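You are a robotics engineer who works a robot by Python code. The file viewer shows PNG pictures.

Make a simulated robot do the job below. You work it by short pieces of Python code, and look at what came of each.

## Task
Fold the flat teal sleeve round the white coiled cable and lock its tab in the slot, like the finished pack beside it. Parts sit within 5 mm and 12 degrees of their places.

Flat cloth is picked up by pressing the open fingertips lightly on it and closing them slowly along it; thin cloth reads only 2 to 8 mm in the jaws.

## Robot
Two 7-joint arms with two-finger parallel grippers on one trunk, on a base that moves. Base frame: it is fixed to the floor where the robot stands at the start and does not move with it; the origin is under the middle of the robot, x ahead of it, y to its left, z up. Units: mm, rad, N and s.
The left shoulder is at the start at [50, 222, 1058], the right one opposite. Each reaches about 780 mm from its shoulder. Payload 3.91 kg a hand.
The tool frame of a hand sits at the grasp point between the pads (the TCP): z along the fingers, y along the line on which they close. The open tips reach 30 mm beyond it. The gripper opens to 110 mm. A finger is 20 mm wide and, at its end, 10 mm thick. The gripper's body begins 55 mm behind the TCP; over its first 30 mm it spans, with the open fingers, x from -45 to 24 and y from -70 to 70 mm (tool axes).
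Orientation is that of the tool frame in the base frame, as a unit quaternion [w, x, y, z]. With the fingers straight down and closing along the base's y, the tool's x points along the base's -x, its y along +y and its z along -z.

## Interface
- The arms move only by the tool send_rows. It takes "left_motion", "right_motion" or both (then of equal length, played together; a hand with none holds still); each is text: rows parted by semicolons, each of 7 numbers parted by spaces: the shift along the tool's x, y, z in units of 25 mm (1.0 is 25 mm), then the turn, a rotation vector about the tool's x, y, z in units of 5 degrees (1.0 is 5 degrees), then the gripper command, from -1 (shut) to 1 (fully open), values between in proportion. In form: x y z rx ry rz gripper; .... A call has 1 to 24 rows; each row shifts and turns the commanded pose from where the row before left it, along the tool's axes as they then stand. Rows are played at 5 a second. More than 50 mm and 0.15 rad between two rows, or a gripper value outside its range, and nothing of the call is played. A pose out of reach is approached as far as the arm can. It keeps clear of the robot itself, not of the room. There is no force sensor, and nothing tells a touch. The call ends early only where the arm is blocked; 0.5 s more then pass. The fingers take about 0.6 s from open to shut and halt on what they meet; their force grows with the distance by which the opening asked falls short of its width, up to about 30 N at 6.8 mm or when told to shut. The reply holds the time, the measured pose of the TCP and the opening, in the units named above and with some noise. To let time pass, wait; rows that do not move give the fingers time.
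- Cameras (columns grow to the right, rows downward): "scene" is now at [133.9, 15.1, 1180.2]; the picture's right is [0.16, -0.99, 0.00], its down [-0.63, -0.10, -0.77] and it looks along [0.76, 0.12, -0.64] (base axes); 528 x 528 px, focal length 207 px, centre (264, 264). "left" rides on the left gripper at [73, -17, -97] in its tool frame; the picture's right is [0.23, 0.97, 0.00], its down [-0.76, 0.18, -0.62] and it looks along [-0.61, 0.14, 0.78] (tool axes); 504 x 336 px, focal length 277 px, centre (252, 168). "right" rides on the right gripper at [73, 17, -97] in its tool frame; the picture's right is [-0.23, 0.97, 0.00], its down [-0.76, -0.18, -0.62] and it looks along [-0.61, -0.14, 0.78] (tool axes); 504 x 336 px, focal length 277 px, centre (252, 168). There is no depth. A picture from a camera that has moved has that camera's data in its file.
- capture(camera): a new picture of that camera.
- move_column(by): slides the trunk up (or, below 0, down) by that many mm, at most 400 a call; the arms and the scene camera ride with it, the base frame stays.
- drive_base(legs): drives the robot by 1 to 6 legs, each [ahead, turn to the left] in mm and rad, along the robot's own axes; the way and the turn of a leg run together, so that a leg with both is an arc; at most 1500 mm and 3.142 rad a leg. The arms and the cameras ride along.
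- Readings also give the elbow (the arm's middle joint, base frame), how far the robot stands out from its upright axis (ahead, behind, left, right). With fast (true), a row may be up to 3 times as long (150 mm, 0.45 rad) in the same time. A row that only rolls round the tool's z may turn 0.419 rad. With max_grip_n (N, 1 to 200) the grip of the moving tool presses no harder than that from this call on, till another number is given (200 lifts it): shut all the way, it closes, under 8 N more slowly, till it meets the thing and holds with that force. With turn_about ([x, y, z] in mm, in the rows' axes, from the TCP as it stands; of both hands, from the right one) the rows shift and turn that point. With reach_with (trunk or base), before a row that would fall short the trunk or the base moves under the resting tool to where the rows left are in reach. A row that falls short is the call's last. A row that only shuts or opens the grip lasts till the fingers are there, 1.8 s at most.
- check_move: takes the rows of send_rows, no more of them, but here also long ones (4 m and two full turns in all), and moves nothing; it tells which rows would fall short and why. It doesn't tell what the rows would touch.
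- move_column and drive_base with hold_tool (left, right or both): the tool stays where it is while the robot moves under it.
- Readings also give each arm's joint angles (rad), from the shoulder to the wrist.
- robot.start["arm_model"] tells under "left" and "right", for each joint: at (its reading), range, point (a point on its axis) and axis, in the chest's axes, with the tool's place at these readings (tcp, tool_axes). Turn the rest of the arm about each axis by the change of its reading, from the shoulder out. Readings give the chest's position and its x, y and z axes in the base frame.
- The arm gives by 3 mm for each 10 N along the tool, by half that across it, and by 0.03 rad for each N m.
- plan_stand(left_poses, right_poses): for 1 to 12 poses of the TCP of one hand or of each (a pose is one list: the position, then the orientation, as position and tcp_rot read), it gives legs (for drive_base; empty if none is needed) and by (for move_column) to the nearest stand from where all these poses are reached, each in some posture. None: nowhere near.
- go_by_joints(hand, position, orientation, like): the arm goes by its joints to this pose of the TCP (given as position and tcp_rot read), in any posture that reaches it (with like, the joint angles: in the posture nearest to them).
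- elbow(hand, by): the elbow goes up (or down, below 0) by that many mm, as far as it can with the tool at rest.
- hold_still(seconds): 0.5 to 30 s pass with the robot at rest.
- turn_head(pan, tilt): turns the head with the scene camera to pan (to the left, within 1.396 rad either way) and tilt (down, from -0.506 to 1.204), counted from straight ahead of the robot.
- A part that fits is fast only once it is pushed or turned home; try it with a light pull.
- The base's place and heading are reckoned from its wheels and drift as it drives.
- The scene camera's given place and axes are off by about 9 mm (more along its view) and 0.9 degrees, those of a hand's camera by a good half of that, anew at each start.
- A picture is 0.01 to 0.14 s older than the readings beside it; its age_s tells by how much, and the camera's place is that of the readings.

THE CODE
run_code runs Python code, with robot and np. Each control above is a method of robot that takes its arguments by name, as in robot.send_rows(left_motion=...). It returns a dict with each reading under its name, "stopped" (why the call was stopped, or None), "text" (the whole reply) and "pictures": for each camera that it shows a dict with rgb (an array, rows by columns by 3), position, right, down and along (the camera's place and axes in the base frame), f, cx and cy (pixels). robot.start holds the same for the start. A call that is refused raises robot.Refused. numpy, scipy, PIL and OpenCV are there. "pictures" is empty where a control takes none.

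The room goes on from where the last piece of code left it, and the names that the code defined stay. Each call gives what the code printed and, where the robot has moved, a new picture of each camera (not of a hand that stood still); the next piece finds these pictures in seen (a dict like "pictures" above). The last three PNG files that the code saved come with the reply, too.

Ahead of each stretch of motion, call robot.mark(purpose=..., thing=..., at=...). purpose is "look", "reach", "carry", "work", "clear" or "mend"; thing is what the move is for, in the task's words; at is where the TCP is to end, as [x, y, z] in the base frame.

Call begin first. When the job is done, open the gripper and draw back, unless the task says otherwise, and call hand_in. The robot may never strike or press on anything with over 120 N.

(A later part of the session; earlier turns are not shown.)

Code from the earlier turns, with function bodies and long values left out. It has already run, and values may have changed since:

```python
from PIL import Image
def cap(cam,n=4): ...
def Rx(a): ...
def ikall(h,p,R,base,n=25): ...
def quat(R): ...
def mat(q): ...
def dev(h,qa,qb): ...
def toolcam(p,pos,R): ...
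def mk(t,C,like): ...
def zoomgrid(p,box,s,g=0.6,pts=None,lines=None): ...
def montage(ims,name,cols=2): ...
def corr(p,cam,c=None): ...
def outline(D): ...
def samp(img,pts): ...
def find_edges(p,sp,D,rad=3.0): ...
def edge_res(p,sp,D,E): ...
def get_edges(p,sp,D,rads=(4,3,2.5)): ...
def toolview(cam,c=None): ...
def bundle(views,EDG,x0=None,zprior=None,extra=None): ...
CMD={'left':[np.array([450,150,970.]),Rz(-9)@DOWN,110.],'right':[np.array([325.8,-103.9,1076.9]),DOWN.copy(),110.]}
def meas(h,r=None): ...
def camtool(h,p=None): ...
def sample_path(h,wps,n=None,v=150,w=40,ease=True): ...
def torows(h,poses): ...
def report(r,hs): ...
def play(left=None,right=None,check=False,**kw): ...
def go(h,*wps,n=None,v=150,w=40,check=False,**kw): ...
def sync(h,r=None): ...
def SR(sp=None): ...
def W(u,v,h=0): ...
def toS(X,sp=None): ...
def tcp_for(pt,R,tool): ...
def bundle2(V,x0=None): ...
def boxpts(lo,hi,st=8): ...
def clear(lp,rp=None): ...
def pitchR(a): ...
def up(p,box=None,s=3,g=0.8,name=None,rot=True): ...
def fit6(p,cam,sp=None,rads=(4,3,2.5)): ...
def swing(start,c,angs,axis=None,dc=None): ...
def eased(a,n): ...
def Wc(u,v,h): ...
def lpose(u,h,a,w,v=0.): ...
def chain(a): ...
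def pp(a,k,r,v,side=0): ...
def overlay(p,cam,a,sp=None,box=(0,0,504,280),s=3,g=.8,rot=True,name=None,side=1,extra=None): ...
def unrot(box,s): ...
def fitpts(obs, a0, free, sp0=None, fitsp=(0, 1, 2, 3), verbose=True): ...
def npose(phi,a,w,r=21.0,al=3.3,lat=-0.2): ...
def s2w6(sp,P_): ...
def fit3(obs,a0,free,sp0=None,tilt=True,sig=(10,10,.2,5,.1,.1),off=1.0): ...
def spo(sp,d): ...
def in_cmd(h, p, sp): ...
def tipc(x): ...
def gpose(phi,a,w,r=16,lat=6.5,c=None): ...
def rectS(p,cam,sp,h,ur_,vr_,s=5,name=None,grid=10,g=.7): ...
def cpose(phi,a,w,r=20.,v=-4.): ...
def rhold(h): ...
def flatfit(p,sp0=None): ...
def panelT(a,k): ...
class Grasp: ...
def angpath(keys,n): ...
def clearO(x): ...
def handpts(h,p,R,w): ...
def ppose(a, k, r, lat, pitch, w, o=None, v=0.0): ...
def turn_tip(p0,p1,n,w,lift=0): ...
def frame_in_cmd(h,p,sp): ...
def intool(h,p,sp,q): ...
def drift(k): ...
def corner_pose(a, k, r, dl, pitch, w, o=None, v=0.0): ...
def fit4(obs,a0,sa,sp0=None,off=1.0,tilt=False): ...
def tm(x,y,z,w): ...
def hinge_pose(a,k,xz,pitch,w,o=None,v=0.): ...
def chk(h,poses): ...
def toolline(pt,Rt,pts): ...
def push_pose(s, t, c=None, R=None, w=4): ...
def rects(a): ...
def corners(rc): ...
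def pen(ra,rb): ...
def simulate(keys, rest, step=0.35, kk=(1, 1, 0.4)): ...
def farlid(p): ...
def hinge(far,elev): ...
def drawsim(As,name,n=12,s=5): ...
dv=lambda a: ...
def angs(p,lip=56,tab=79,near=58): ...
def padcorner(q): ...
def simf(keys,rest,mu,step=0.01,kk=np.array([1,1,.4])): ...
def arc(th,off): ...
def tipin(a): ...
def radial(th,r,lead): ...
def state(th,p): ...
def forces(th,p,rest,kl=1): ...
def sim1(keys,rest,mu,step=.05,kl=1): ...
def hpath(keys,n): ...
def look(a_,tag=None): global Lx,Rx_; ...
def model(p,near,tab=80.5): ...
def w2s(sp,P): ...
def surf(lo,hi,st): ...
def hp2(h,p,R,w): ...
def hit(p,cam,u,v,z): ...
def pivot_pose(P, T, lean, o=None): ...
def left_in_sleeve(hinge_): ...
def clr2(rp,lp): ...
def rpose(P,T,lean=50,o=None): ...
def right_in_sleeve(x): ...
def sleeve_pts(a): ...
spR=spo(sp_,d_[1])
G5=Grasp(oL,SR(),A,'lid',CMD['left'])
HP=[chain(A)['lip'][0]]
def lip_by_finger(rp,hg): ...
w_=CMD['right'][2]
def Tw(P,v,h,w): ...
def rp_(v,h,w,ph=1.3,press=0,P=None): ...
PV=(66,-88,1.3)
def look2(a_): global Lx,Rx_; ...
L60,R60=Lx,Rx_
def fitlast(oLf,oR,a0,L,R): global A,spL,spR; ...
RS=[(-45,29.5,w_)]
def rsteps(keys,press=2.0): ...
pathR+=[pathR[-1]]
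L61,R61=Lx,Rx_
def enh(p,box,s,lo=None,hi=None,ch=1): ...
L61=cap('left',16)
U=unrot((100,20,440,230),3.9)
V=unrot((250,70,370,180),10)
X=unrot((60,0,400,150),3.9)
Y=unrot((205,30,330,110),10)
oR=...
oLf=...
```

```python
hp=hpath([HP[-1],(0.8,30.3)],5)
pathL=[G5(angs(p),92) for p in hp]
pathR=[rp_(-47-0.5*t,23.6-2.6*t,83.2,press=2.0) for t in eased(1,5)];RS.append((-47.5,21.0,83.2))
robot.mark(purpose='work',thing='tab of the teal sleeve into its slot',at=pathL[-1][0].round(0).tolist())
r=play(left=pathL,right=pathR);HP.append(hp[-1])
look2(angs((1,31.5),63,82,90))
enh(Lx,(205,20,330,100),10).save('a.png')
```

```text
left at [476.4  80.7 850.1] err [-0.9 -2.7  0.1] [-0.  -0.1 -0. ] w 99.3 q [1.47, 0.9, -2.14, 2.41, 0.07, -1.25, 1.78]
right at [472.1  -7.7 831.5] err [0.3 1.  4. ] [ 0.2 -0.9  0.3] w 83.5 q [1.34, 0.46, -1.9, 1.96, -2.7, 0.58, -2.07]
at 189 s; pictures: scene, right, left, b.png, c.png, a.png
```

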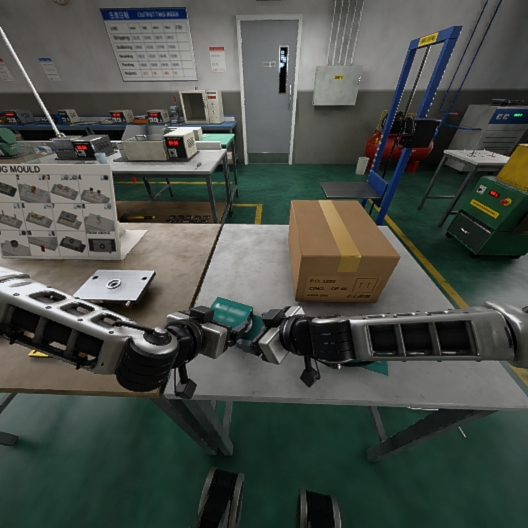

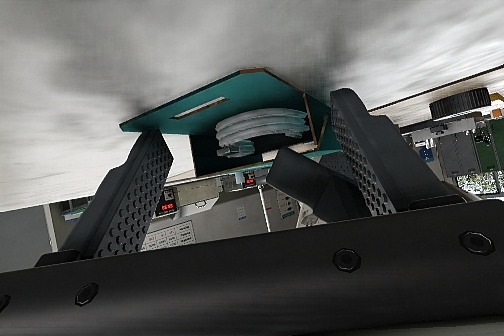

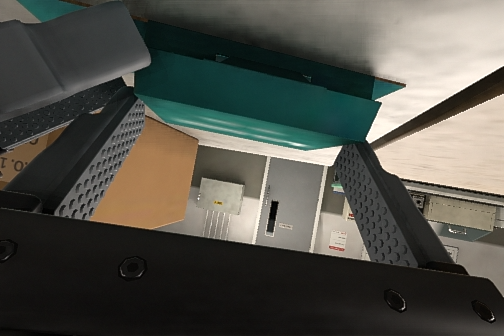

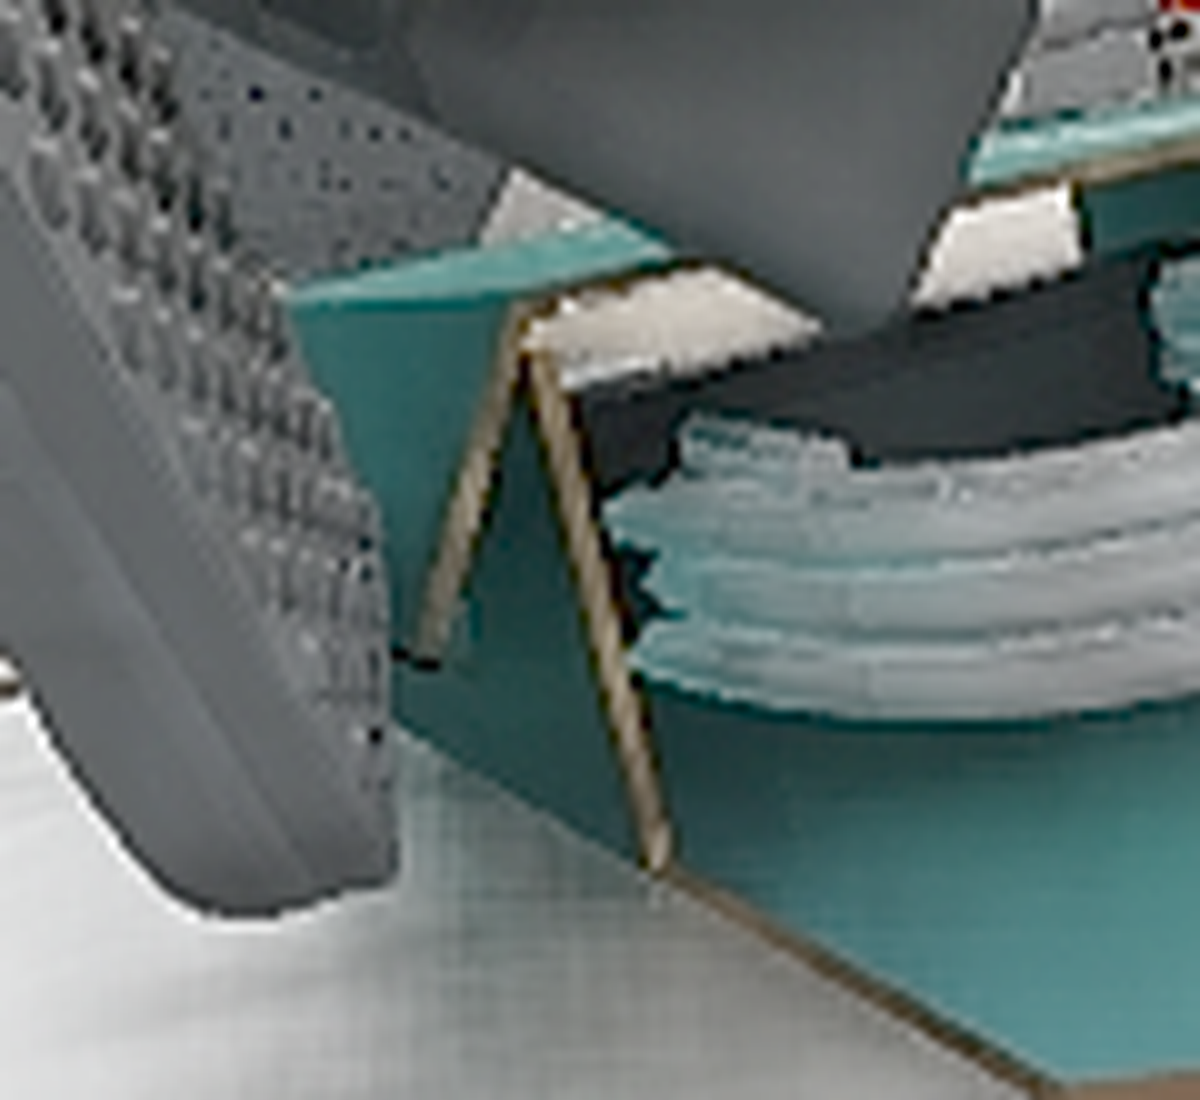

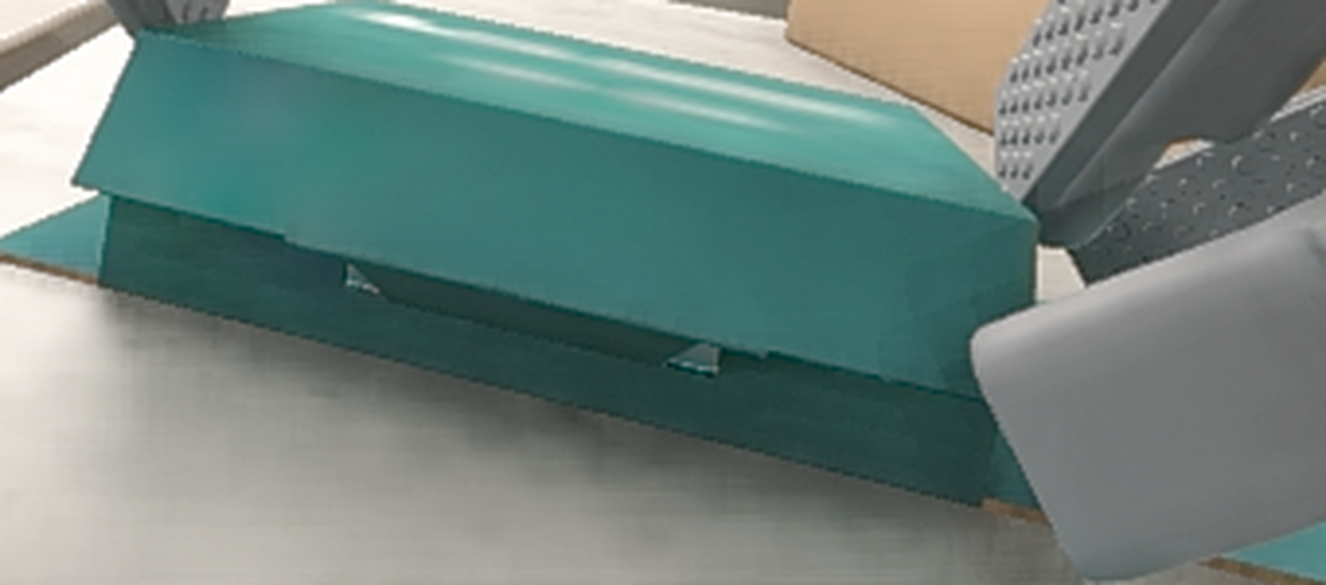

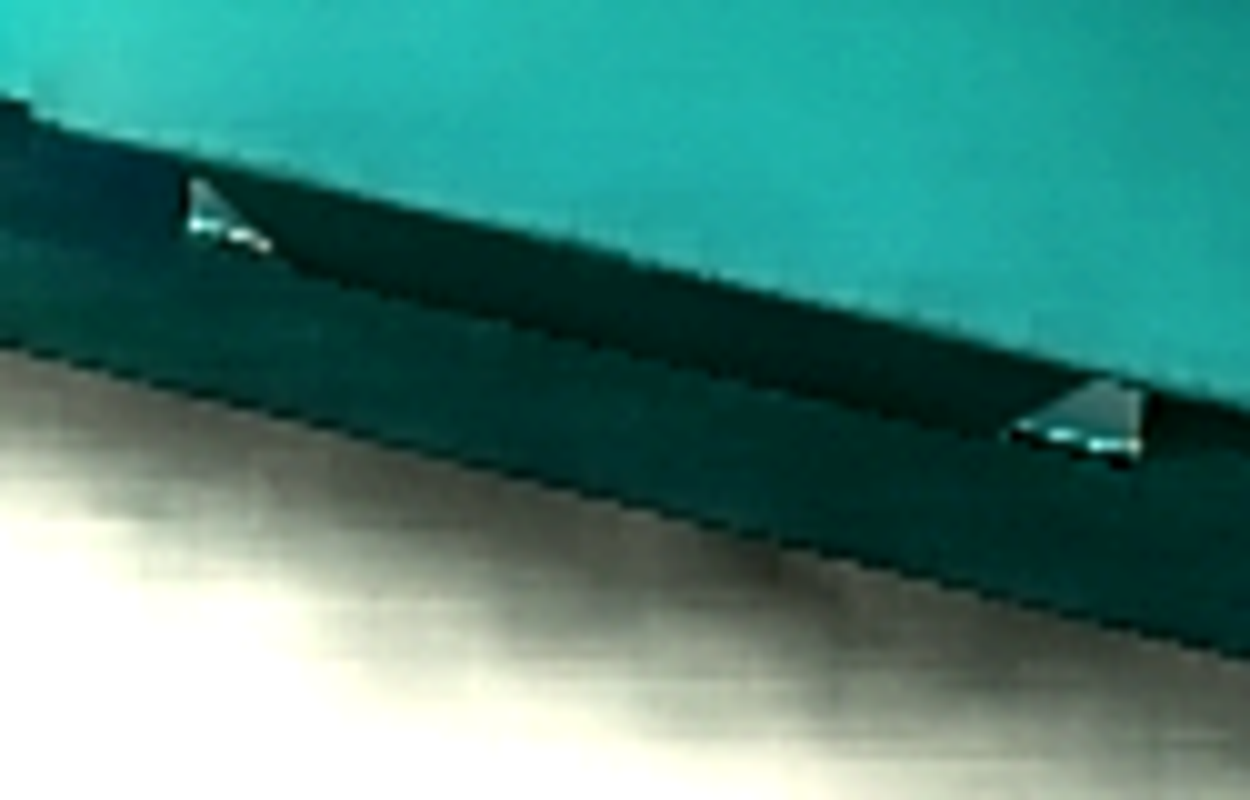

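```python
L62=cap('left',20);R62=cap('right',12)
enh(L62,(208,42,250,72),30).save('a.png')
enh(L62,(283,58,325,88),30).save('b.png')
overlay(R62,'right',angs((0.5,30),62,82,90),spR,box=(100,20,440,230),s=3.9,g=.55,name='c.png')
print(meas('right',robot.capture(camera='right'))[0]-CMD['right'][0])
```

```text
Traceback (most recent call last):
  File "code135", line 5, in <module>
    print(meas('right',robot.capture(camera='right'))[0]-CMD['right'][0])
          ~~~~^^^^^^^^^^^^^^^^^^^^^^^^^^^^^^^^^^^^^^^
  File "code17", line 6, in meas
    r=r or LAST['r'];return np.array(r[h+'_position'],float),mat(r[h+'_tcp_rot']),r[h+'_gripper_width']
                                     ~^^^^^^^^^^^^^^^
KeyError: 'right_position'
at 189 s; pictures: a.png, b.png, c.png
```

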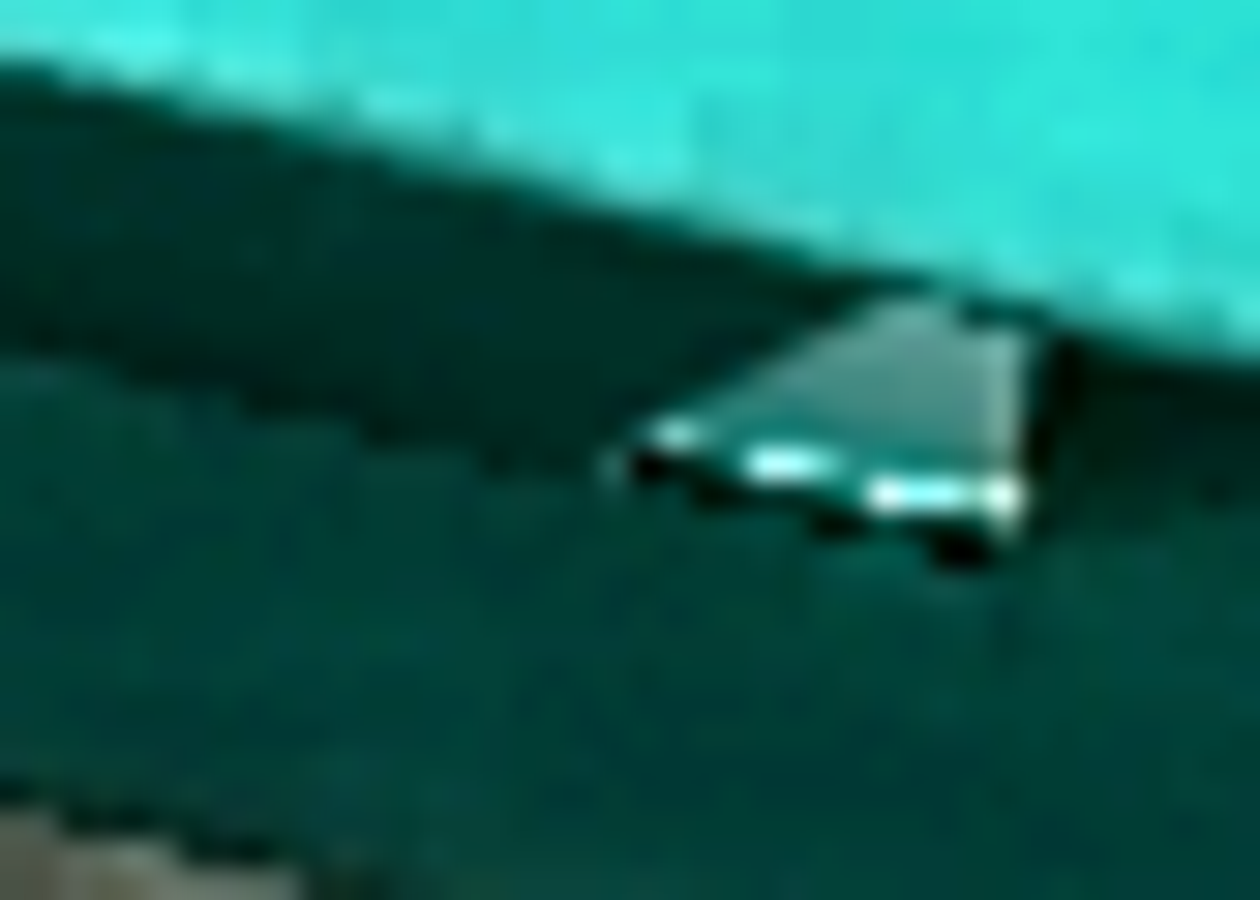

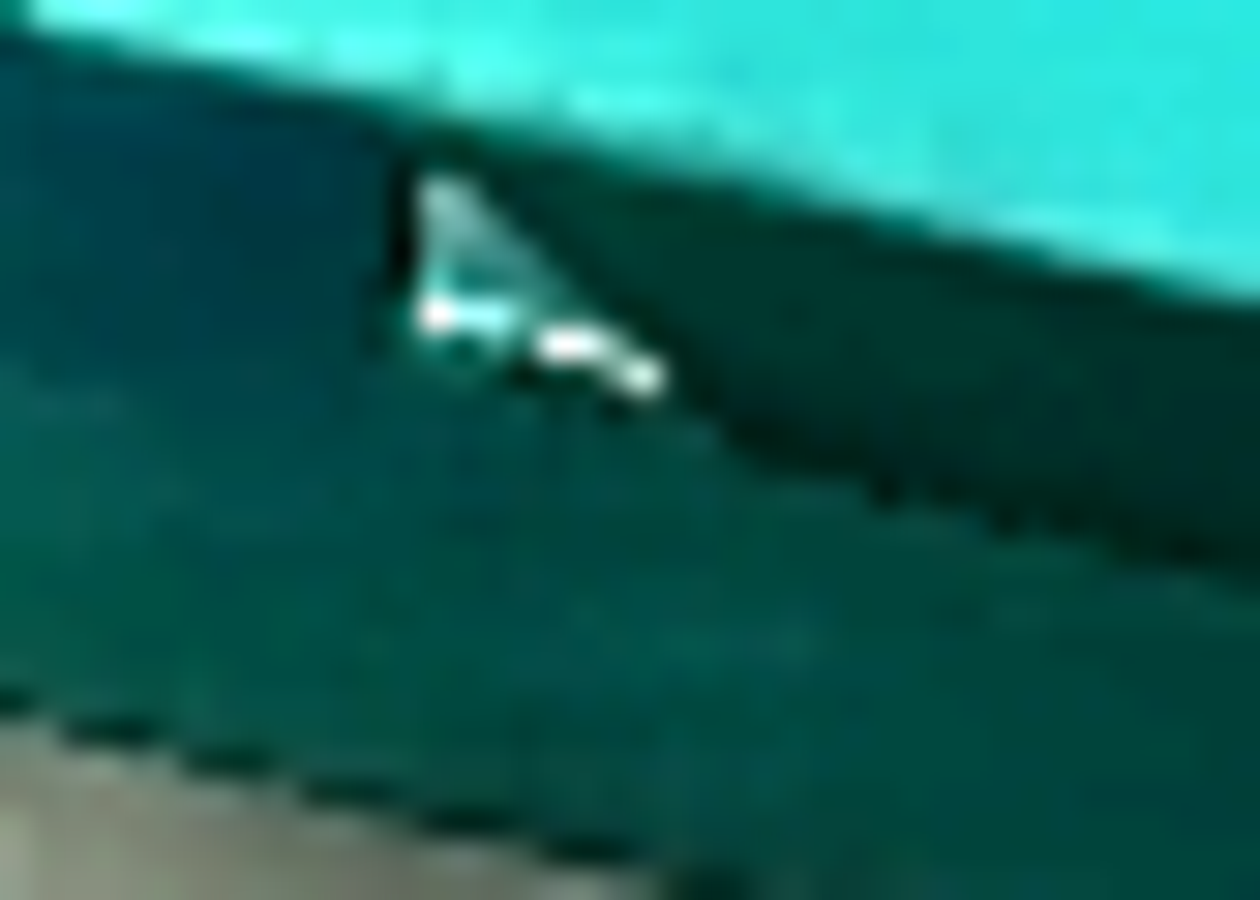

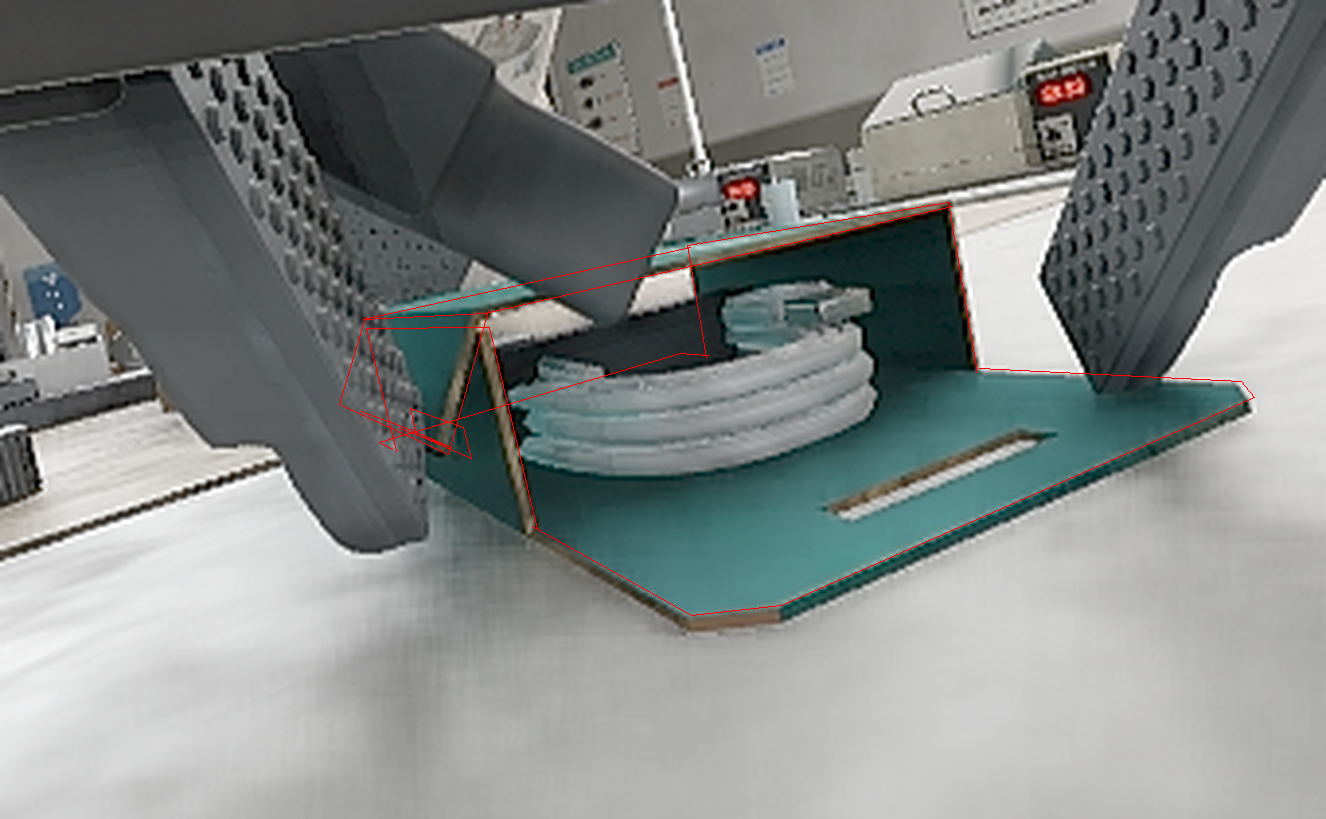

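```python
hp=hpath([HP[-1],(1.0,31.7)],3)
pathL=[G5(angs(p),92) for p in hp]
pathR=[CMD['right']]*3+rsteps([(-47.5,20.3,80.0)],press=1.7);pathR+=[pathR[-1]]
robot.mark(purpose='work',thing='tab of the teal sleeve into its slot',at=pathR[-1][0].round(0).tolist())
r=play(left=pathL,right=pathR);HP.append(hp[-1])
look2(angs((0.5,31.5),73,82,90))
enh(Lx,(205,20,330,100),10).save('a.png')
```

```text
left at [477.2  80.3 851.8] err [-0.6 -3.   0.4] [ 0.1  0.2 -0.2] w 99.3 q [1.48, 0.9, -2.13, 2.41, 0.12, -1.24, 1.77]
right at [473.1  -8.  830.1] err [0.  1.  2.6] [-0.1 -0.5  0.3] w 80.7 q [1.34, 0.46, -1.9, 1.96, -2.7, 0.61, -2.06]
at 191 s; pictures: scene, b.png, c.png, a.png
```

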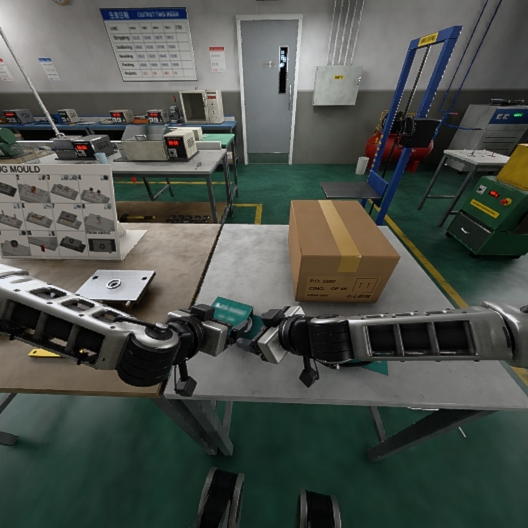

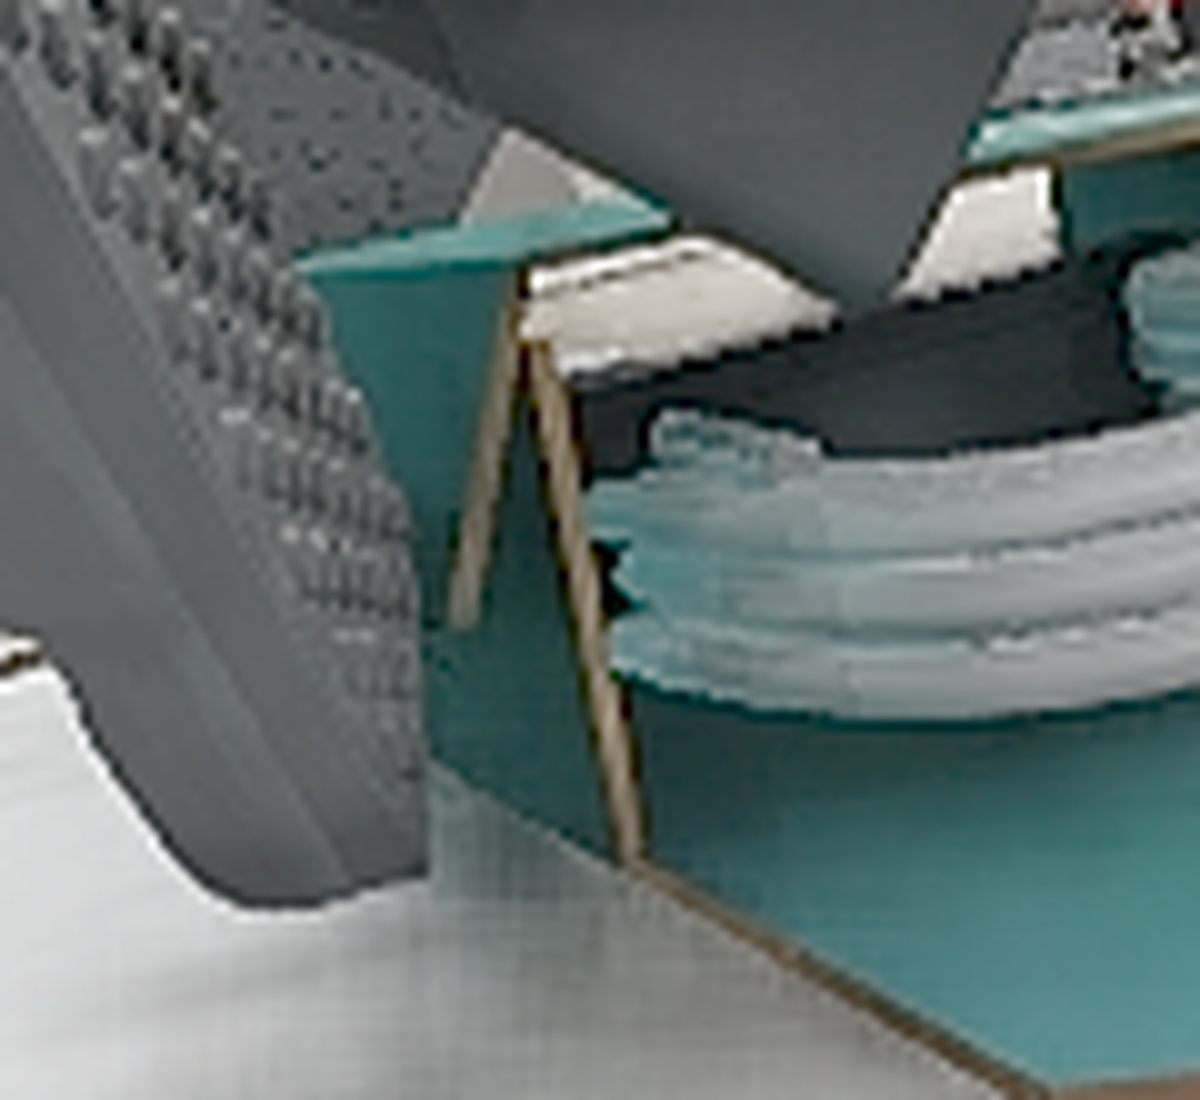

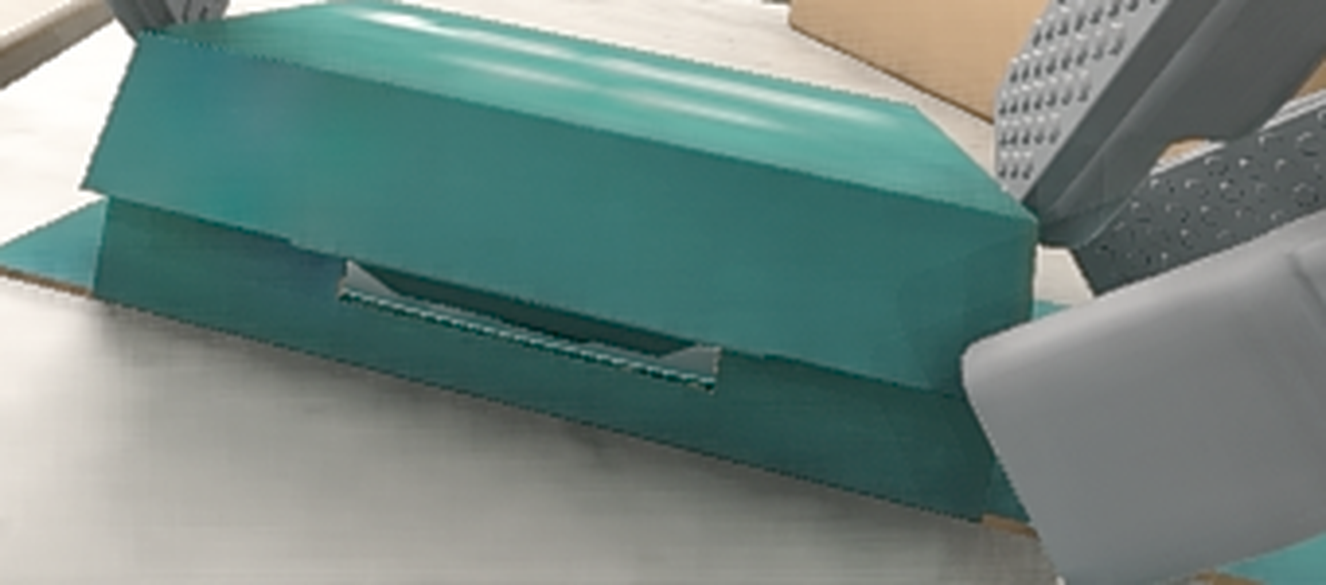

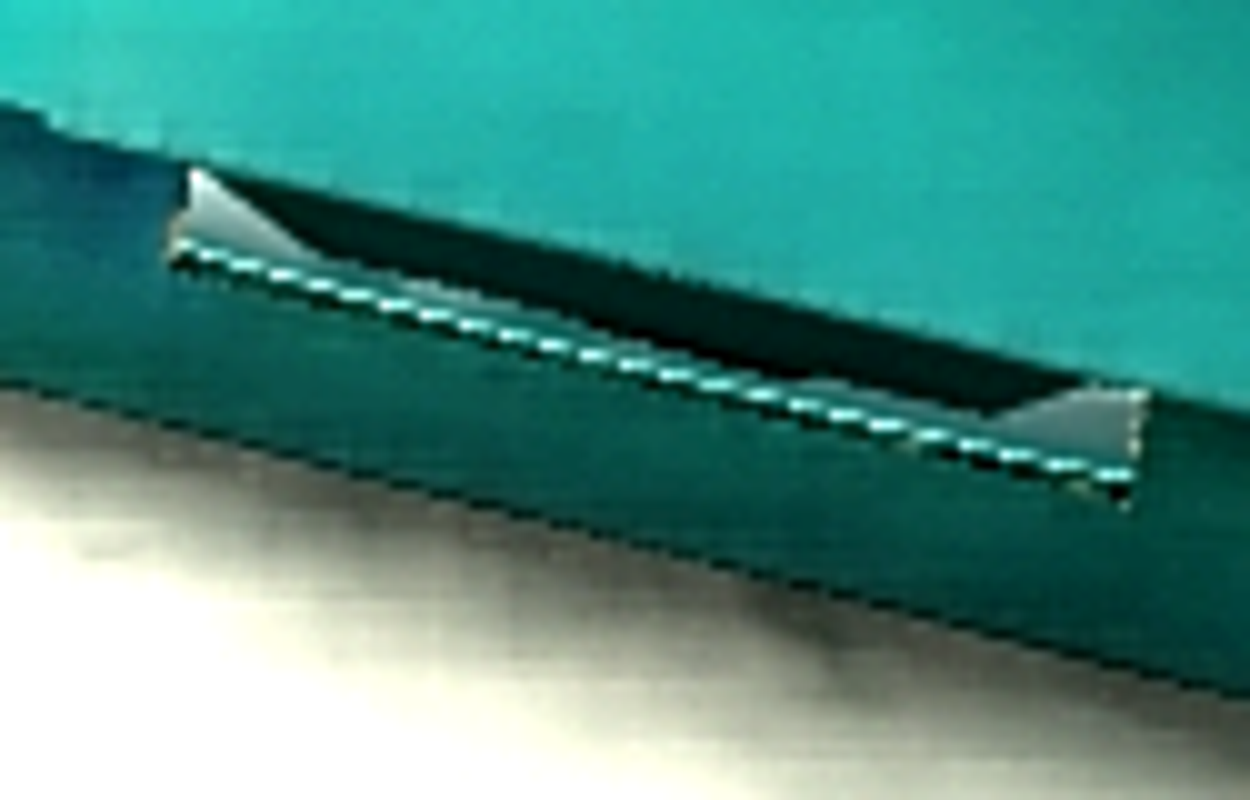

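```python
L63,R63=Lx,Rx_
V=unrot((250,70,370,180),10);X=unrot((60,0,400,150),3.9);Y=unrot((205,20,330,100),10)
oR=[('lip',18.7,-50,0,V(460,627)),('lip',0,-50,0,V(521,265)),('near',26.9,-50,0,V(535,343)),('near',0,-50,0,V(632,862)),('lid',0,50,1,V(1055,168))]
oLf=[('lip',0,50,-1,X(140,33)),('lip',18.7,50,-1,X(80,186)),('lid',0,-50,-1,X(915,105)),('lip',0,-50,-1,X(1037,216)),('near',0,50,-1,X(92,296)),('near',0,-50,-1,X(980,522)),('near',6.4,-21,-1,Y(1130,505)),('near',6.4,21,-1,Y(166,265))]
up(R63,(100,20,440,230),3.9,.55,'a.png')
fitlast(oLf,oR,[90,87,90,69,82],L63,R63)
```

```text
angles [91.7 85.  92.4 70.1 82. ] +- [0.9 0.7 0.7 1.1 2. ] sp [477.588, 81.97, -0.319, 799.412, -0.009, 0.015] off [[-1.5, -1.0, 1.1], [1.5, 1.0, -1.0]] cost 18.1
tip [2.2 0.  9.7] crease [-6.   0.  14.6] wall [ 0.2  0.  27.5] hinge [ 1.2  0.  31.8] (np.float64(9.2), np.float64(2.0))
[[-10.2 -58.2   5.6]
 [ -5.2 -46.4  20.9]
 [ 65.5 -86.    2.4]
 [ 70.5 -74.2  17.7]]
{'f+/Lf-': 8.4, 'body/Lf-': 21.6, 'f+/Lbody': 23.9, 'body/Lbody': 19.1} {'f+': 5.1, 'f-': 1.5, 'body': 44.4, 'cam': 20.6}
at 191 s; pictures: a.png, b.png, c.png
```

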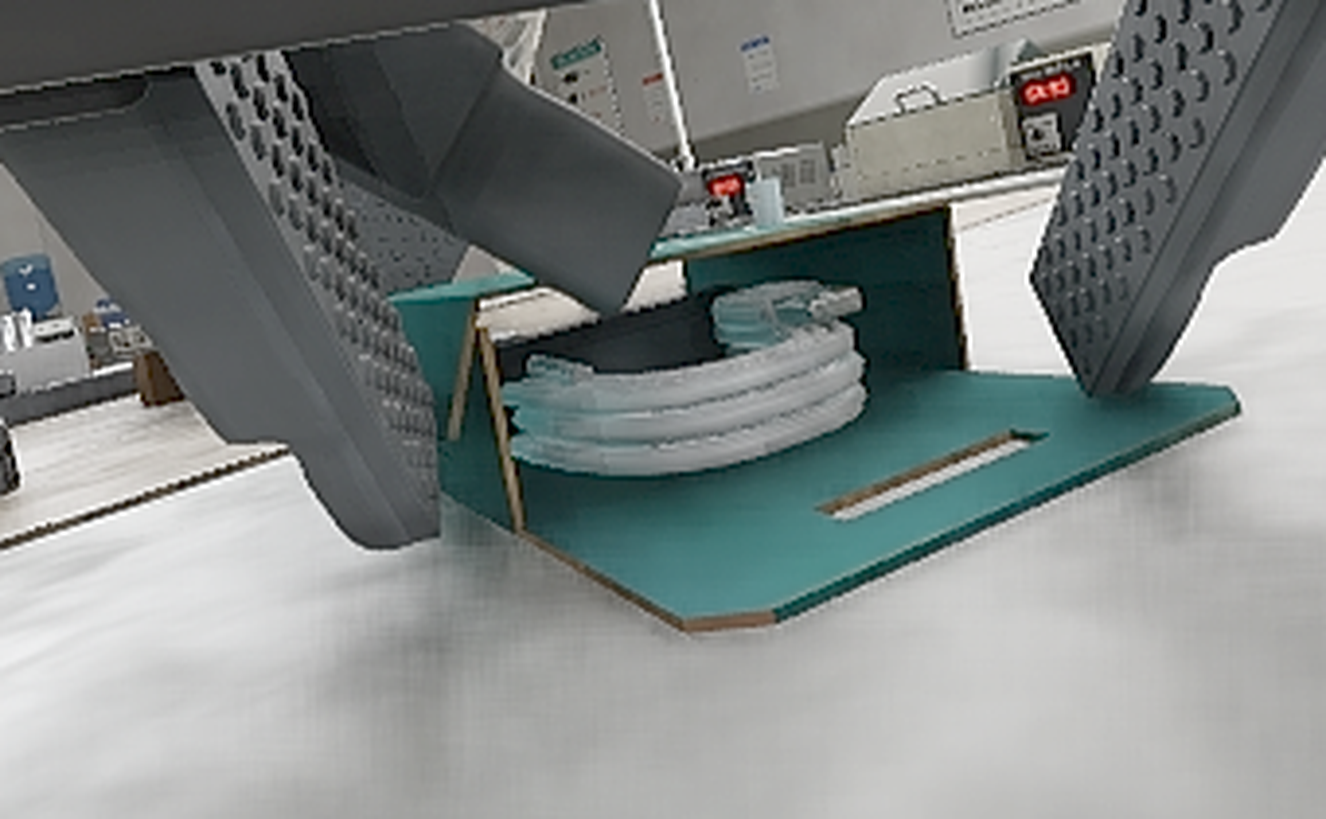

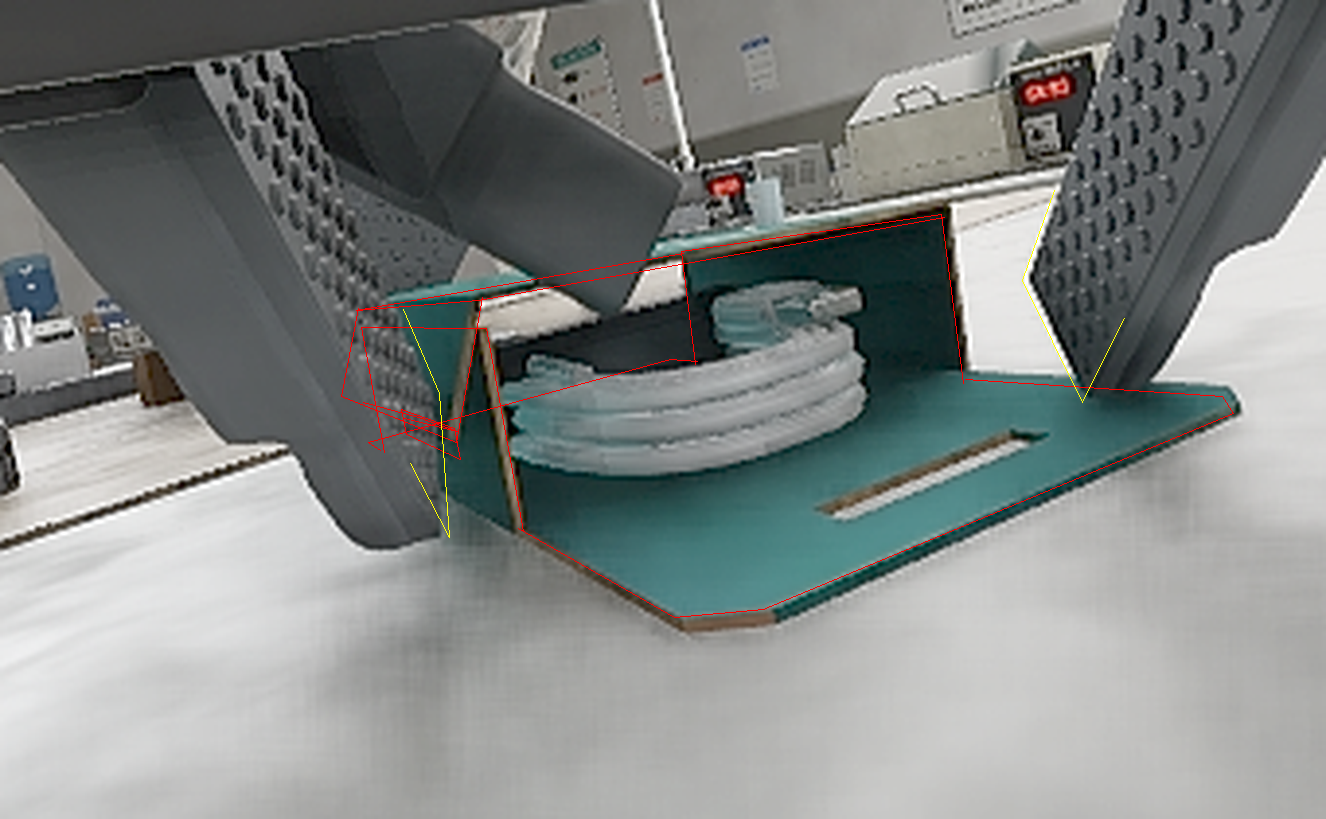

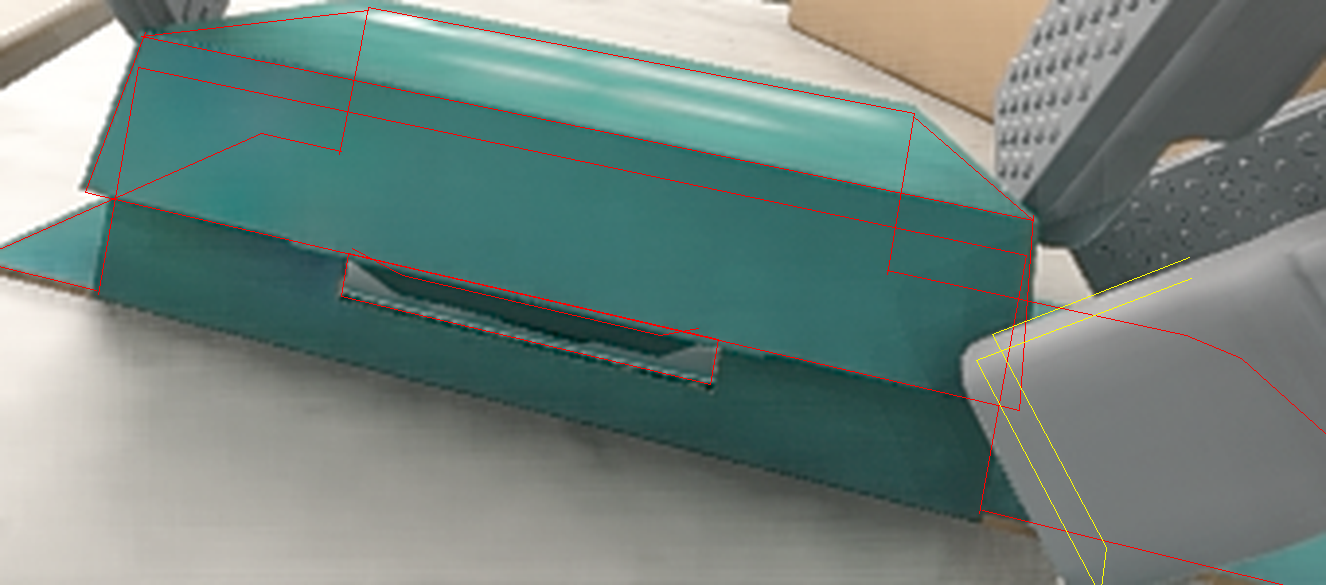

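```python
hp=hpath([HP[-1],(-0.3,28.6)],5)
pathL=[G5(angs(p),92) for p in hp]
pathR=[CMD['right']]+rsteps([(-47.5,17.8,76.6)],press=1.7);pathR+=[pathR[-1]]*2
robot.mark(purpose='work',thing='tab of the teal sleeve into its slot',at=pathR[-1][0].round(0).tolist())
r=play(left=pathL,right=pathR);HP.append(hp[-1])
look2(angs((-0.3,28.6),87,90,92))
```

```text
left at [476.1  81.2 849.9] err [ 0.3 -2.7  1.6] [0.3 0.2 0.3] w 99.3 q [1.45, 0.9, -2.14, 2.41, 0.04, -1.26, 1.79]
right at [473.   -6.5 828.3] err [-0.9  2.4  2.1] [-0.3 -0.6  0.4] w 76.8 q [1.32, 0.45, -1.89, 1.97, -2.75, 0.66, -2.05]
at 192 s; pictures: scene, right, a.png, b.png, c.png
```

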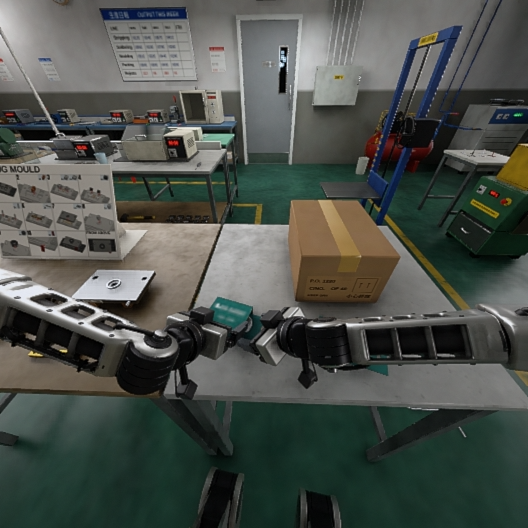

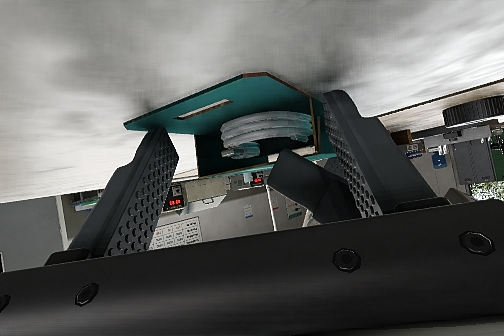

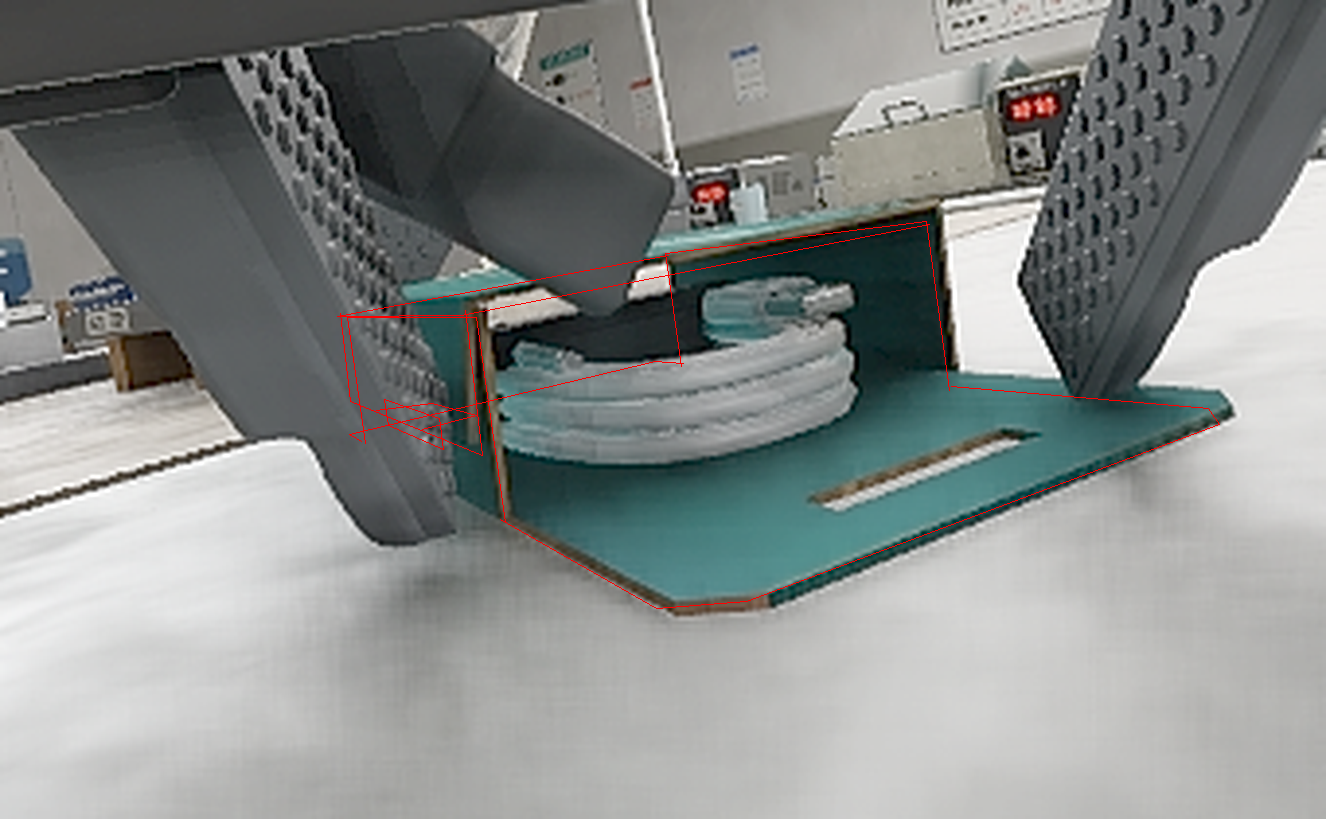

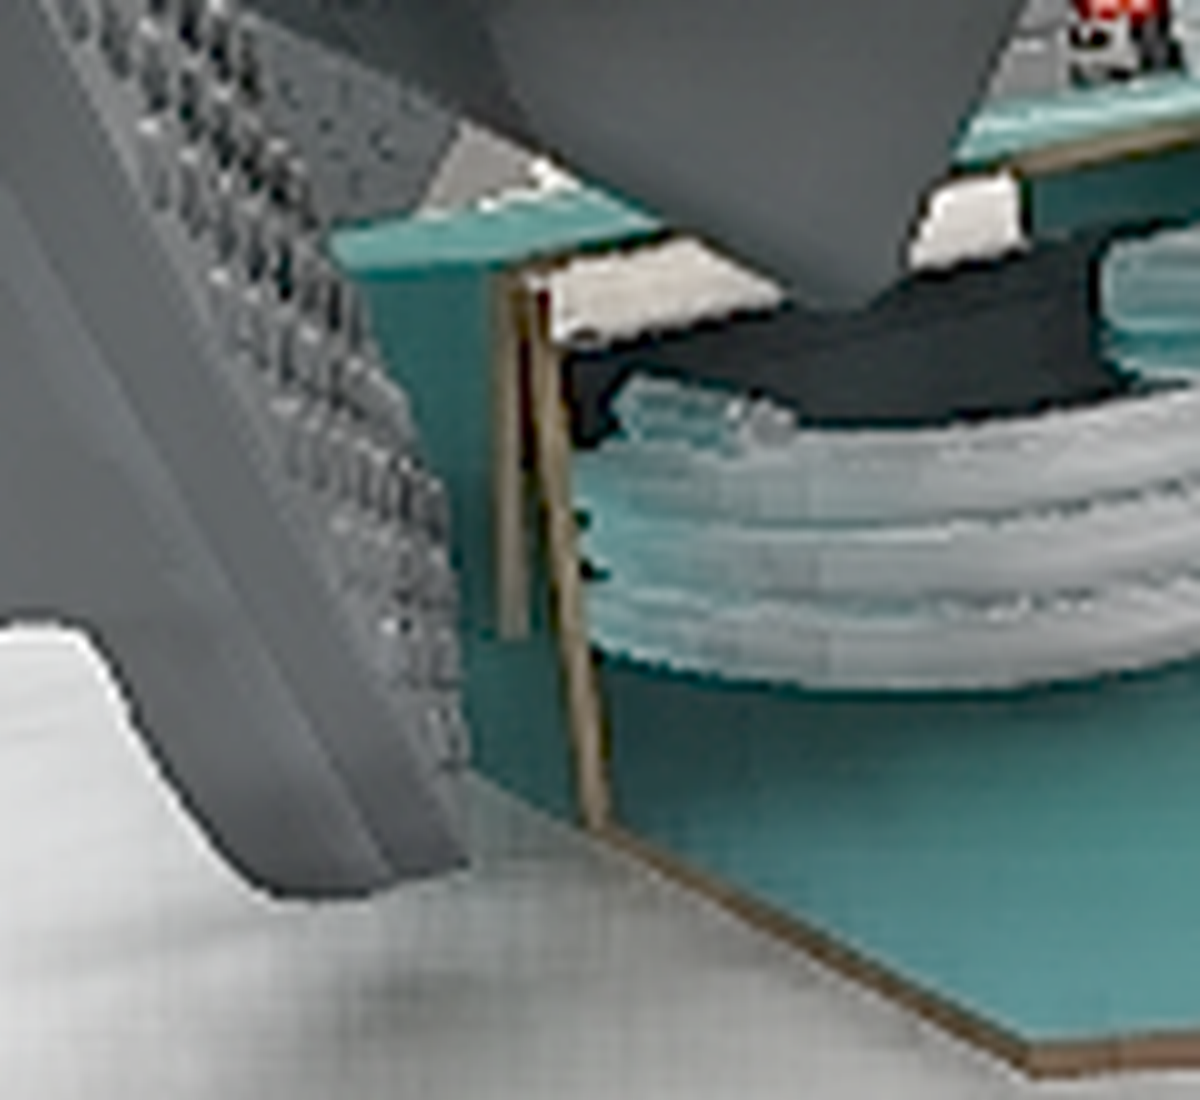

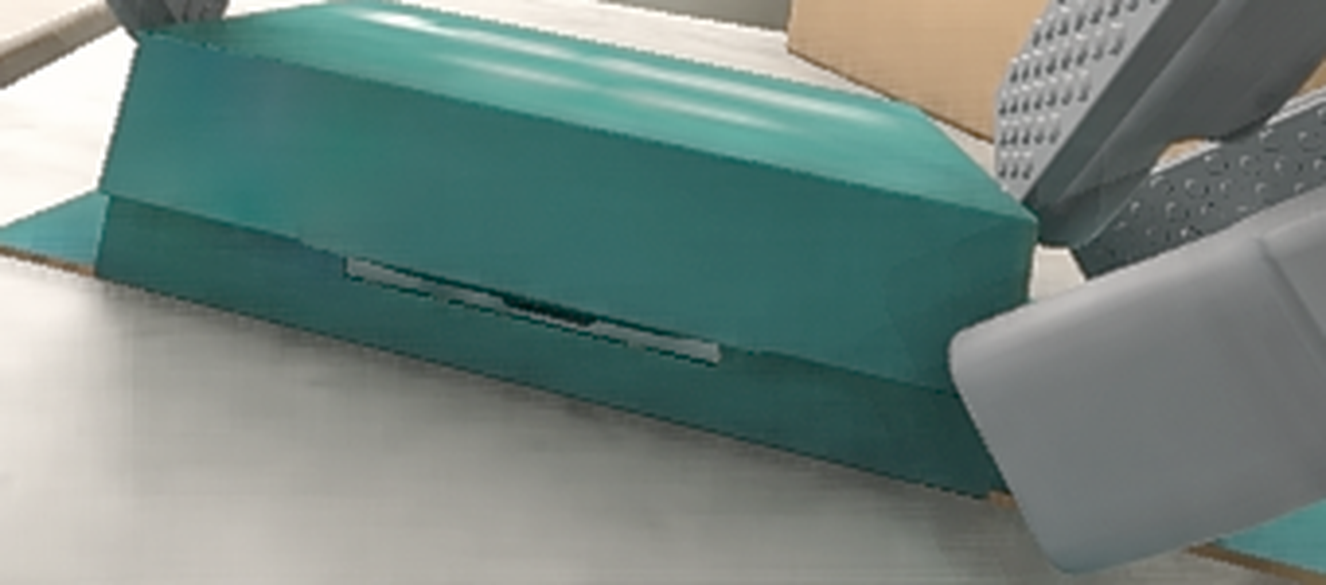

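```python
hp=hpath([HP[-1],(-2.2,27.7)],4)
pathL=[G5(angs(p),92) for p in hp];pathL+=[pathL[-1]]*2
robot.mark(purpose='work',thing='tab of the teal sleeve into its slot',at=pathL[-1][0].round(0).tolist())
r=play(left=pathL);HP.append(hp[-1])
look2(angs((-1.2,28.4),90,90,90))
```

```text
left at [475.2  80.7 849.2] err [ 1.5 -3.9  1.8] [-0.1 -0.2  0.5] w 99.3 q [1.43, 0.9, -2.14, 2.41, 0.0, -1.28, 1.81]
at 193 s; pictures: scene, a.png, b.png, c.png
```

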